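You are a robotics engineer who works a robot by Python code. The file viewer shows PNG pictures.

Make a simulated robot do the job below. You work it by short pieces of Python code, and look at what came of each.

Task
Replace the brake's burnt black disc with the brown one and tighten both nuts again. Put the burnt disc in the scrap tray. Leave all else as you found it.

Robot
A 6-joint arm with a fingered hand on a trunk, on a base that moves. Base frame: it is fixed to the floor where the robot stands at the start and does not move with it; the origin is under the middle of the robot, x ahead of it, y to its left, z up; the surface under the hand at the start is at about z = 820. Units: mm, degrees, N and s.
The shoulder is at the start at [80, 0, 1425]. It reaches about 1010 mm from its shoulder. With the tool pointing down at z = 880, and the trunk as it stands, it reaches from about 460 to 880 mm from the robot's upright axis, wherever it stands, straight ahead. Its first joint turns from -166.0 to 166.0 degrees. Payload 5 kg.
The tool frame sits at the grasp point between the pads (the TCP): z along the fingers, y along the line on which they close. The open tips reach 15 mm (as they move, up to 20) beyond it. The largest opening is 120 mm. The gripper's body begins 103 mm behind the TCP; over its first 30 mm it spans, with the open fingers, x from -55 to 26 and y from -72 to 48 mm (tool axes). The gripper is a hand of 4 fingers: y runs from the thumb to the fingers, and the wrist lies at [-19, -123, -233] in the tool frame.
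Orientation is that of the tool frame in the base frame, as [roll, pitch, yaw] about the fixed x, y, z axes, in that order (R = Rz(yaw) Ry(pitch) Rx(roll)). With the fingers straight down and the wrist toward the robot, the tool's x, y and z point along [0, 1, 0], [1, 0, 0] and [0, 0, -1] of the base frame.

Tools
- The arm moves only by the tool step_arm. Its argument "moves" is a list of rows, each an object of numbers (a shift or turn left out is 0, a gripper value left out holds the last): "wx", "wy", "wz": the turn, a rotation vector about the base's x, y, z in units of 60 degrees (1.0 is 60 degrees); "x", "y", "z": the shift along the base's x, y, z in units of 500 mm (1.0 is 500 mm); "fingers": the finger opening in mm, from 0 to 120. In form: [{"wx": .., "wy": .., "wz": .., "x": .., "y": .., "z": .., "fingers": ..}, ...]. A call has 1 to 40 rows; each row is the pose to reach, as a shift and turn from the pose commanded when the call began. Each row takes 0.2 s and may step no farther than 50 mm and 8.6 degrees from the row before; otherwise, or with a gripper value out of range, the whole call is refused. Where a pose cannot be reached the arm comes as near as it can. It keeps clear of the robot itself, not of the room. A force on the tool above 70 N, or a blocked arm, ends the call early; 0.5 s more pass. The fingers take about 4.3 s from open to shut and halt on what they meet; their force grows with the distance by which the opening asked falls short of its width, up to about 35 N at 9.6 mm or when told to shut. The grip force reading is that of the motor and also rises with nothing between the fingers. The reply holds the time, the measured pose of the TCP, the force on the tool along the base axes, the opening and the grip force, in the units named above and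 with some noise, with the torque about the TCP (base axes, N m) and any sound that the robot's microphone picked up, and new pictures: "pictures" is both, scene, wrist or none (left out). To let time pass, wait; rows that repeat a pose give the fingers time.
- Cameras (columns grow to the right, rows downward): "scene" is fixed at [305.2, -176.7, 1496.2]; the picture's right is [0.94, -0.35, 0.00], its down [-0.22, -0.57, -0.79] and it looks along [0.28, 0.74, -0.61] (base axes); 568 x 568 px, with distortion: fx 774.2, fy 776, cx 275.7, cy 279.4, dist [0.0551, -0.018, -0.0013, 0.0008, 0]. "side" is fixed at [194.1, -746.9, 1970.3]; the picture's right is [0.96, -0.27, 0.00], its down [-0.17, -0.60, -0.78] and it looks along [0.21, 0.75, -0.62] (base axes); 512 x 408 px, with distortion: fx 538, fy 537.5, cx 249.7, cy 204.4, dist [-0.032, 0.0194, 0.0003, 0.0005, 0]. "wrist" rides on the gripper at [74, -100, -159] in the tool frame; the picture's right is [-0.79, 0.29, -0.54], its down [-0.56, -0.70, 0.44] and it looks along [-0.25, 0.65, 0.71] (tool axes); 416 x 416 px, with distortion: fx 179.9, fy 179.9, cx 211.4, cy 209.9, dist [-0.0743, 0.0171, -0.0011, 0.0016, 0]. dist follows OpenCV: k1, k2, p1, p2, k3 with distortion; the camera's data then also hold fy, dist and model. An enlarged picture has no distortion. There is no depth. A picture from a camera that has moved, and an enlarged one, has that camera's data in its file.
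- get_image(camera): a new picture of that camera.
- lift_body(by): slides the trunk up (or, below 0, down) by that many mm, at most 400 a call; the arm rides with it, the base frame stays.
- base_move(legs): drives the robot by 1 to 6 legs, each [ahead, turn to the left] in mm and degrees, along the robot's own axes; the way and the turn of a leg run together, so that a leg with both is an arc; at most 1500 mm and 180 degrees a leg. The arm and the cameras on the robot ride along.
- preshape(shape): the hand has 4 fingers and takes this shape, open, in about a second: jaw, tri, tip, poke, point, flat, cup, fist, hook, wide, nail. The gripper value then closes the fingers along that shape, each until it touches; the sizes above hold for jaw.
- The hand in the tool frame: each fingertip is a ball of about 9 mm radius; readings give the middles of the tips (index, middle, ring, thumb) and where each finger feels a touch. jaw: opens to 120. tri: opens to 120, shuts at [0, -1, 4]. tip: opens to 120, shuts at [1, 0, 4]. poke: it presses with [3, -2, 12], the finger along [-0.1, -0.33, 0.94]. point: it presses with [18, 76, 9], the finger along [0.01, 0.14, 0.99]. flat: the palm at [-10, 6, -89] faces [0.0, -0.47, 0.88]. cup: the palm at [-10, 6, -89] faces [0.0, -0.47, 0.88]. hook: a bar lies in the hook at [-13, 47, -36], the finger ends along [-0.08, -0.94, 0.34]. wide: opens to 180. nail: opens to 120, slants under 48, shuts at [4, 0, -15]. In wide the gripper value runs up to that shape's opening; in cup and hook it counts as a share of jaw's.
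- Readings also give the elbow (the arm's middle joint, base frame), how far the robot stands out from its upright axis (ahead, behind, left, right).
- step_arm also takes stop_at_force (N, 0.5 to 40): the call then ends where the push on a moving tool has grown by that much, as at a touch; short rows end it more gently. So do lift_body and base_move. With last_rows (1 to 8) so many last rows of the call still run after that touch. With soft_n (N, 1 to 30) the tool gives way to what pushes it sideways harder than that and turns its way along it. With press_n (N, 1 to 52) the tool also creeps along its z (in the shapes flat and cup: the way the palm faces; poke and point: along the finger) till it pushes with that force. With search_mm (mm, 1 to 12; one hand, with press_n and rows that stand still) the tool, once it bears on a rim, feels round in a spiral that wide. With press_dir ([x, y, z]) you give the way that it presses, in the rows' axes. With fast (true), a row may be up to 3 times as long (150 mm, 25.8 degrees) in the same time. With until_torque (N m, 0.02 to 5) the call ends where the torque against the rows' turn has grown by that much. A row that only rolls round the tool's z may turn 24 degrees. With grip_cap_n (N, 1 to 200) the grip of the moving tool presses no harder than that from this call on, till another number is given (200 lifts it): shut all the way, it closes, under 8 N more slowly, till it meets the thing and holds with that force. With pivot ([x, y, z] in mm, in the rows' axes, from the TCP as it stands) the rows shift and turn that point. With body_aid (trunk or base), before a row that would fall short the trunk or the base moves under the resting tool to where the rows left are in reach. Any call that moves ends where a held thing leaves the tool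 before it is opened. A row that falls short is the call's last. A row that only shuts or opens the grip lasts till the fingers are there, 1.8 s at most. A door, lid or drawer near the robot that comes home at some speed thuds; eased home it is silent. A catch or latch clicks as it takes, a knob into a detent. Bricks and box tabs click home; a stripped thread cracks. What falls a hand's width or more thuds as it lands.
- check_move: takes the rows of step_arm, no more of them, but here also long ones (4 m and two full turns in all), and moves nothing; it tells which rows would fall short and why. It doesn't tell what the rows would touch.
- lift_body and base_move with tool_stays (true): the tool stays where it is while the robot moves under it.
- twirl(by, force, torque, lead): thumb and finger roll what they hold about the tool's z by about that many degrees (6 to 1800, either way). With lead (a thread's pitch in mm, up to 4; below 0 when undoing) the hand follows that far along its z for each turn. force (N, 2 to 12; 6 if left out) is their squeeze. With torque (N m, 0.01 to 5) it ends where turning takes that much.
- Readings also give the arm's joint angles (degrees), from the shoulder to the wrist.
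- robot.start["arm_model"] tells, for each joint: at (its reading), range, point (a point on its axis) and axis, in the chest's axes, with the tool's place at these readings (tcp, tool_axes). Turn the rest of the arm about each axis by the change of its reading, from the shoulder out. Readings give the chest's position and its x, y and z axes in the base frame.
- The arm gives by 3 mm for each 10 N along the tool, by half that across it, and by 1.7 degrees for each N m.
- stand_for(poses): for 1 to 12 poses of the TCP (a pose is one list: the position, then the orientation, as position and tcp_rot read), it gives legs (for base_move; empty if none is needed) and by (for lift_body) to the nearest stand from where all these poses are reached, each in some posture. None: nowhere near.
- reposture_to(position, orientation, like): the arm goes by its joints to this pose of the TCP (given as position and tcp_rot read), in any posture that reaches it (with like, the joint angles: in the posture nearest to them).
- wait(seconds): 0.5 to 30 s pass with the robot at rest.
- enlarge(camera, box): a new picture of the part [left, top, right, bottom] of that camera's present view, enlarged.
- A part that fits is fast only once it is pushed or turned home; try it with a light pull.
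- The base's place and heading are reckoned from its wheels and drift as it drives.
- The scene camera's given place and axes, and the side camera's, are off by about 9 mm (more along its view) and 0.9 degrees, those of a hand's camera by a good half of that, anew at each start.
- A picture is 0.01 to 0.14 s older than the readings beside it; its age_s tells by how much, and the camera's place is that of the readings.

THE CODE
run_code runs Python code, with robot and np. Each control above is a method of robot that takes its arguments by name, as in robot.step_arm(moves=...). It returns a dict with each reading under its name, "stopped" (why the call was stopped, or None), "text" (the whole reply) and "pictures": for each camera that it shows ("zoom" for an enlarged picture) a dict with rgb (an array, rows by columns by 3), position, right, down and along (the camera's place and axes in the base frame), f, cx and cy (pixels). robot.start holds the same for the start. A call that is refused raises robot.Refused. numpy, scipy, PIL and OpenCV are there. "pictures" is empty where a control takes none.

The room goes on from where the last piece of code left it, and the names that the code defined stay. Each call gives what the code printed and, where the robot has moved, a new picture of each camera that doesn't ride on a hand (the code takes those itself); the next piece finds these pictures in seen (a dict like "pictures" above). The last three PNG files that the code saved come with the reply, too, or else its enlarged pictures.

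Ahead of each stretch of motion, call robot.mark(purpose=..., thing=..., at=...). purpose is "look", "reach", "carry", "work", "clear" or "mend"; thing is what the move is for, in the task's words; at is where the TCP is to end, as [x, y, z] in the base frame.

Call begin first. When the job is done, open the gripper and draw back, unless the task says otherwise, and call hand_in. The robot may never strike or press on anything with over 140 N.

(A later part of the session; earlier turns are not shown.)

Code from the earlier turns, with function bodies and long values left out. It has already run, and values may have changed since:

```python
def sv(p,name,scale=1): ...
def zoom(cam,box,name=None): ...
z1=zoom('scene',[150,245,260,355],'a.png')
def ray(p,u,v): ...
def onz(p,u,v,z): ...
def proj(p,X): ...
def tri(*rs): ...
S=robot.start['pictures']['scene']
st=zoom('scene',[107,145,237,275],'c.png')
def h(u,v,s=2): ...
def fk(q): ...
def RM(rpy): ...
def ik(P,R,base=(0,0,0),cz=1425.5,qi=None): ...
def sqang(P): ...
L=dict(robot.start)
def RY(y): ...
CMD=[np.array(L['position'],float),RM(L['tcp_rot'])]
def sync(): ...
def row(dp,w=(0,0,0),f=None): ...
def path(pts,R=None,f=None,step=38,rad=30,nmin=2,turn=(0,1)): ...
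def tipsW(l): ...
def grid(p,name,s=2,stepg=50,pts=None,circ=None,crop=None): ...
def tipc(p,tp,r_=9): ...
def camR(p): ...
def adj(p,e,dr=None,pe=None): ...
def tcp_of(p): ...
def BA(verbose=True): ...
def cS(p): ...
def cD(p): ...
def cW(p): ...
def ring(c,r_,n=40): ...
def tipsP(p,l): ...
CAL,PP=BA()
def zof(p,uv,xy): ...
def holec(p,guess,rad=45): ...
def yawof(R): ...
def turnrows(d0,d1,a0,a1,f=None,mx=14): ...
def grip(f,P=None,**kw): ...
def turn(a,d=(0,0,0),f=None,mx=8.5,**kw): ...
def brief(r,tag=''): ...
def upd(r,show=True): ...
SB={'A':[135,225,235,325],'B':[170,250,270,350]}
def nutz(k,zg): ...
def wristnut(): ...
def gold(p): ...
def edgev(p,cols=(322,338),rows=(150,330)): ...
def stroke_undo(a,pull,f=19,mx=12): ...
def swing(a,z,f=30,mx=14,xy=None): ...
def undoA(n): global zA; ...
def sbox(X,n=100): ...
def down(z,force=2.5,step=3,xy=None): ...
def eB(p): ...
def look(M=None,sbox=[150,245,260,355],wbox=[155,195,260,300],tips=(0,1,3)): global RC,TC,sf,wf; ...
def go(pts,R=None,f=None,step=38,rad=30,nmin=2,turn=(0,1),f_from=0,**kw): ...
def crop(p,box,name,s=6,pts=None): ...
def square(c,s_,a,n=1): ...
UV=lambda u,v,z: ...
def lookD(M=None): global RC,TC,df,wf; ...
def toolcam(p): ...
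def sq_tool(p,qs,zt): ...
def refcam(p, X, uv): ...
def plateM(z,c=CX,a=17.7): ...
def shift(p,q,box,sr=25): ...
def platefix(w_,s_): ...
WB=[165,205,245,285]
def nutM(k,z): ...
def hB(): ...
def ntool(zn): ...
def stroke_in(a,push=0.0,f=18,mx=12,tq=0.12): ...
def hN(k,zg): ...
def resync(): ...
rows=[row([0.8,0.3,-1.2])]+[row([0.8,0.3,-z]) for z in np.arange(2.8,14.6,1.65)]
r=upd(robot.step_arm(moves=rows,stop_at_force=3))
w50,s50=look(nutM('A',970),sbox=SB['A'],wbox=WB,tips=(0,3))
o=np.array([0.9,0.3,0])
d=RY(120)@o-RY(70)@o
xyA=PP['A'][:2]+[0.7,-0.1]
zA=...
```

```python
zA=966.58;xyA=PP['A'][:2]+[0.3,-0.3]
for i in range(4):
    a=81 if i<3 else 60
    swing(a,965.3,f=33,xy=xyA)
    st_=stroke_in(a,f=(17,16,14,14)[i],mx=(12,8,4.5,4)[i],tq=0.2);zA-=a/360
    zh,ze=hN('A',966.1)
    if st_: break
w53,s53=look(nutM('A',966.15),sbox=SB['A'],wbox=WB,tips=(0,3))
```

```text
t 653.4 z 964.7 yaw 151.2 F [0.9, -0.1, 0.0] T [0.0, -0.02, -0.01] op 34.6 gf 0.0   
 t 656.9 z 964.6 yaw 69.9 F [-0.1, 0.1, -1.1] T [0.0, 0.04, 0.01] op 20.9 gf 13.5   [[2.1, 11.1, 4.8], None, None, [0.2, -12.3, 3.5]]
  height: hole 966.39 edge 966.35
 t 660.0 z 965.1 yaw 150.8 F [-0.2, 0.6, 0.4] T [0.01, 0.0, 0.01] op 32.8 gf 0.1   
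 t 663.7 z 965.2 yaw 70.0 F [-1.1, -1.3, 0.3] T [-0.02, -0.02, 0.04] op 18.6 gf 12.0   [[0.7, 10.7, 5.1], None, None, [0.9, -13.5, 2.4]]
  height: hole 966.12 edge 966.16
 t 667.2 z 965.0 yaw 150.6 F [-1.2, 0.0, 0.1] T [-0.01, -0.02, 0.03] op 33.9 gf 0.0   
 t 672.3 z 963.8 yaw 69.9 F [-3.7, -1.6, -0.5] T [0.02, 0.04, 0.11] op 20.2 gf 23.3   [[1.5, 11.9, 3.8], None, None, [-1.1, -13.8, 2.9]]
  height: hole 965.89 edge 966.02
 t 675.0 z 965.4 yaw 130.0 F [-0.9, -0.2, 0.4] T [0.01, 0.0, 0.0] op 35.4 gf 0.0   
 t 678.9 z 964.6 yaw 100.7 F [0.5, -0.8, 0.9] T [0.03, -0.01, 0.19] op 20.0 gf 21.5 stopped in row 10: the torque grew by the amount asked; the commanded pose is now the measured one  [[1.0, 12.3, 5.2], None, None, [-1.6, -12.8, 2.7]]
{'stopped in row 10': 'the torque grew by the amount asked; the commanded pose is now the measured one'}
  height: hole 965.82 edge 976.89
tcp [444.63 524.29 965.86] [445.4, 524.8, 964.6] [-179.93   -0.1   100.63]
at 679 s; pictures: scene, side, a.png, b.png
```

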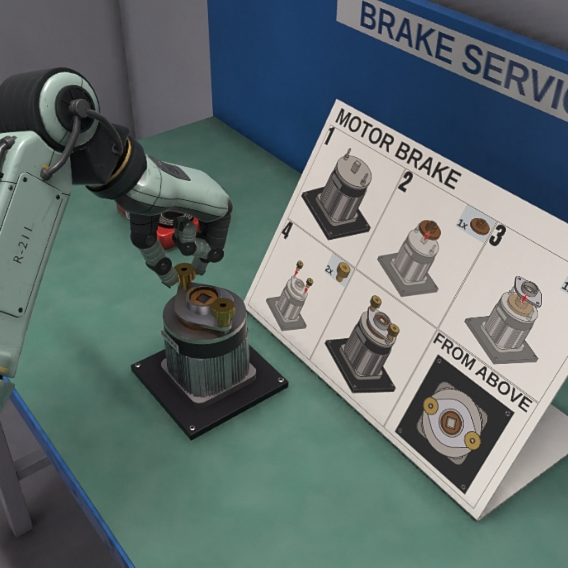

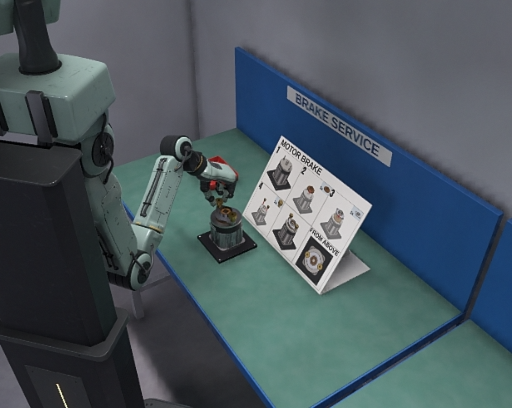

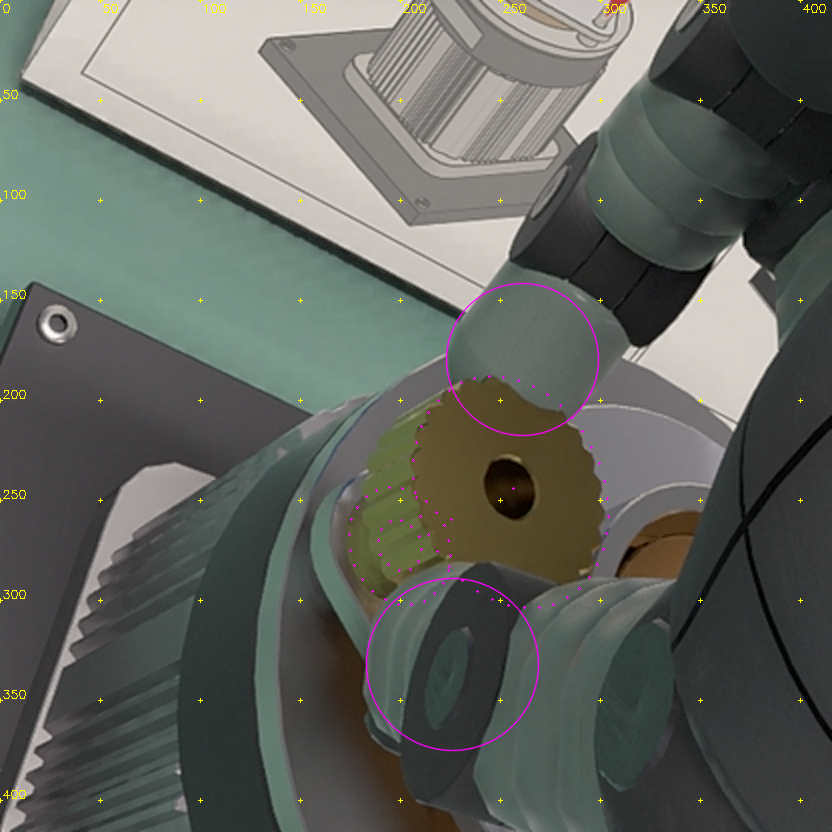

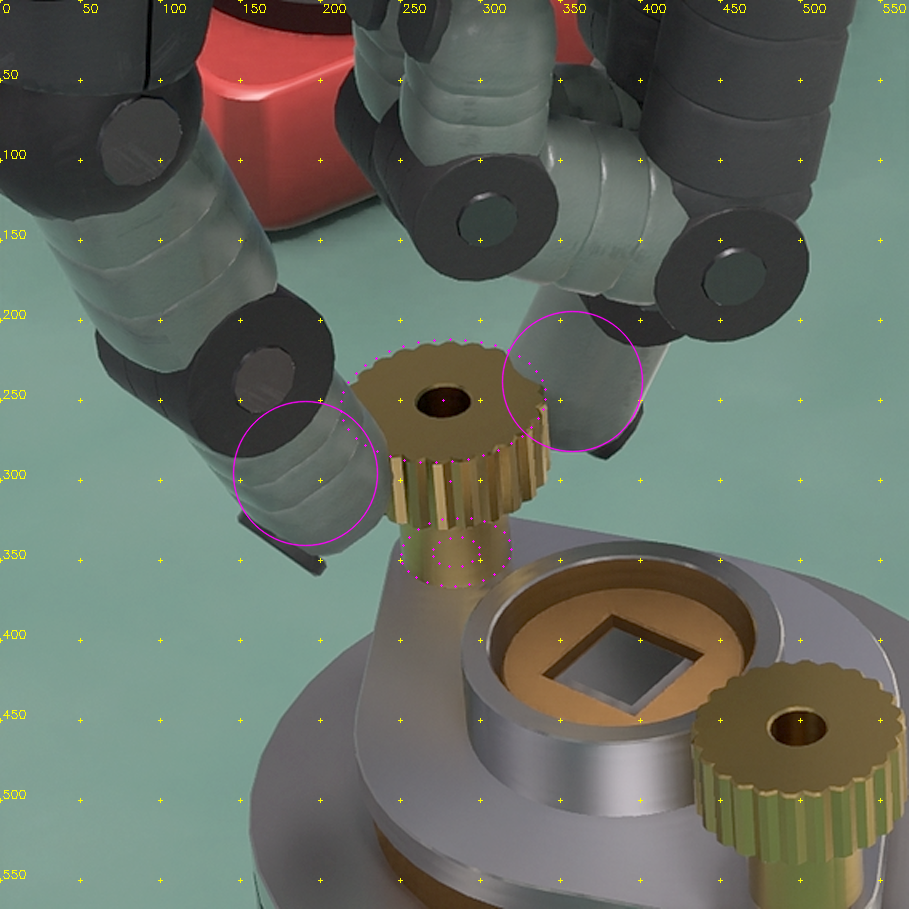

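```python
robot.mark(purpose='clear',thing='far nut',at=[385,590,1060])
grip(40)
resync()
go([[*CMD[0][:2],1015],[385,590,1060]],RY(112),f=90,f_from=2,rad=30,step=28,nmin=10)
f1=zoom('scene',[150,245,260,355],'a.png');f2=zoom('scene',[107,145,237,275],'b.png')
print(nutz('A',966)[0],nutz('B',966)[0])
for k,g in (('A',(174,124)),('B',(376,309))): print(k,holec(z1,g),holec(f1,g))
print('tray',shift(st,f2,[60,260,200,420]),'board',shift(S,robot.get_image(camera='scene')['pictures']['scene'],[340,110,480,300]))
sv(np.concatenate([z1['rgb'],f1['rgb']],1),'a.png')
```

```text
t 680.6 z 964.4 yaw 100.5 F [0.16, -0.08, 0.27] T [0.01, -0.04, 0.0] op 41.1 gf 0.0   
sync [444.79 524.01 965.15] [-180.     -0.05  100.48]
 t 683.0 z 1060.2 yaw 111.8 F [-0.7, 0.0, -0.3] T [0.01, -0.01, 0.01] op 89.0 gf 0.0   
  nut A [444.14 523.42 965.88] 501.5
  nut B [468.21 447.56 965.88] 608.0
965.875776857098 965.8777968359009
A (array([174.52, 124.73]), 416.5) (array([174.59, 124.97]), 409.0)
B (array([375.96, 310.  ]), 490.0) (array([375.91, 310.32]), 495.0)
tray (array([-0.01, -0.05], dtype=float32), 0.9910838007926941) board (array([0.02, 0.  ], dtype=float32), 0.9996122717857361)
at 683 s; pictures: scene, side, b.png, a.png
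```

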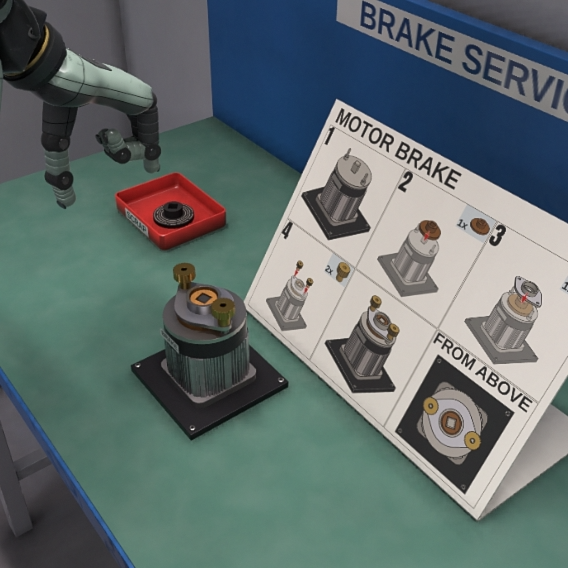

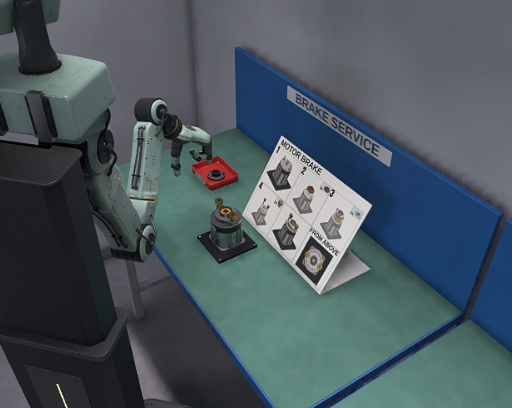

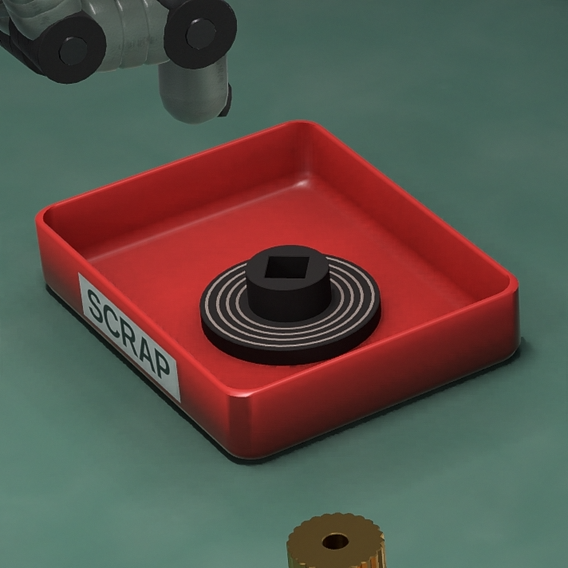

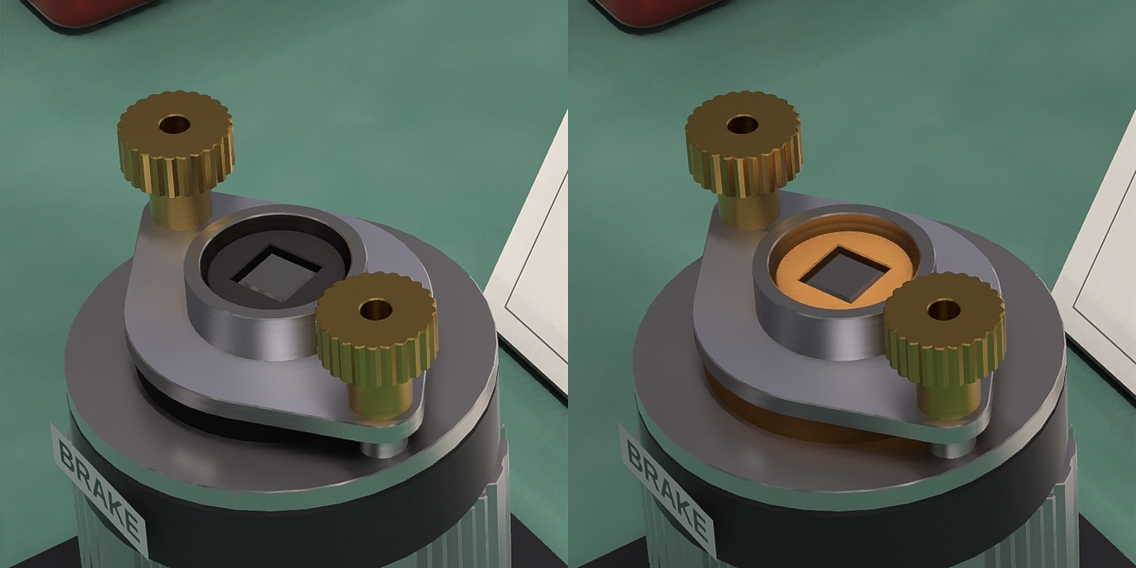

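Request:
hand_in()

```text
Handed in.
```

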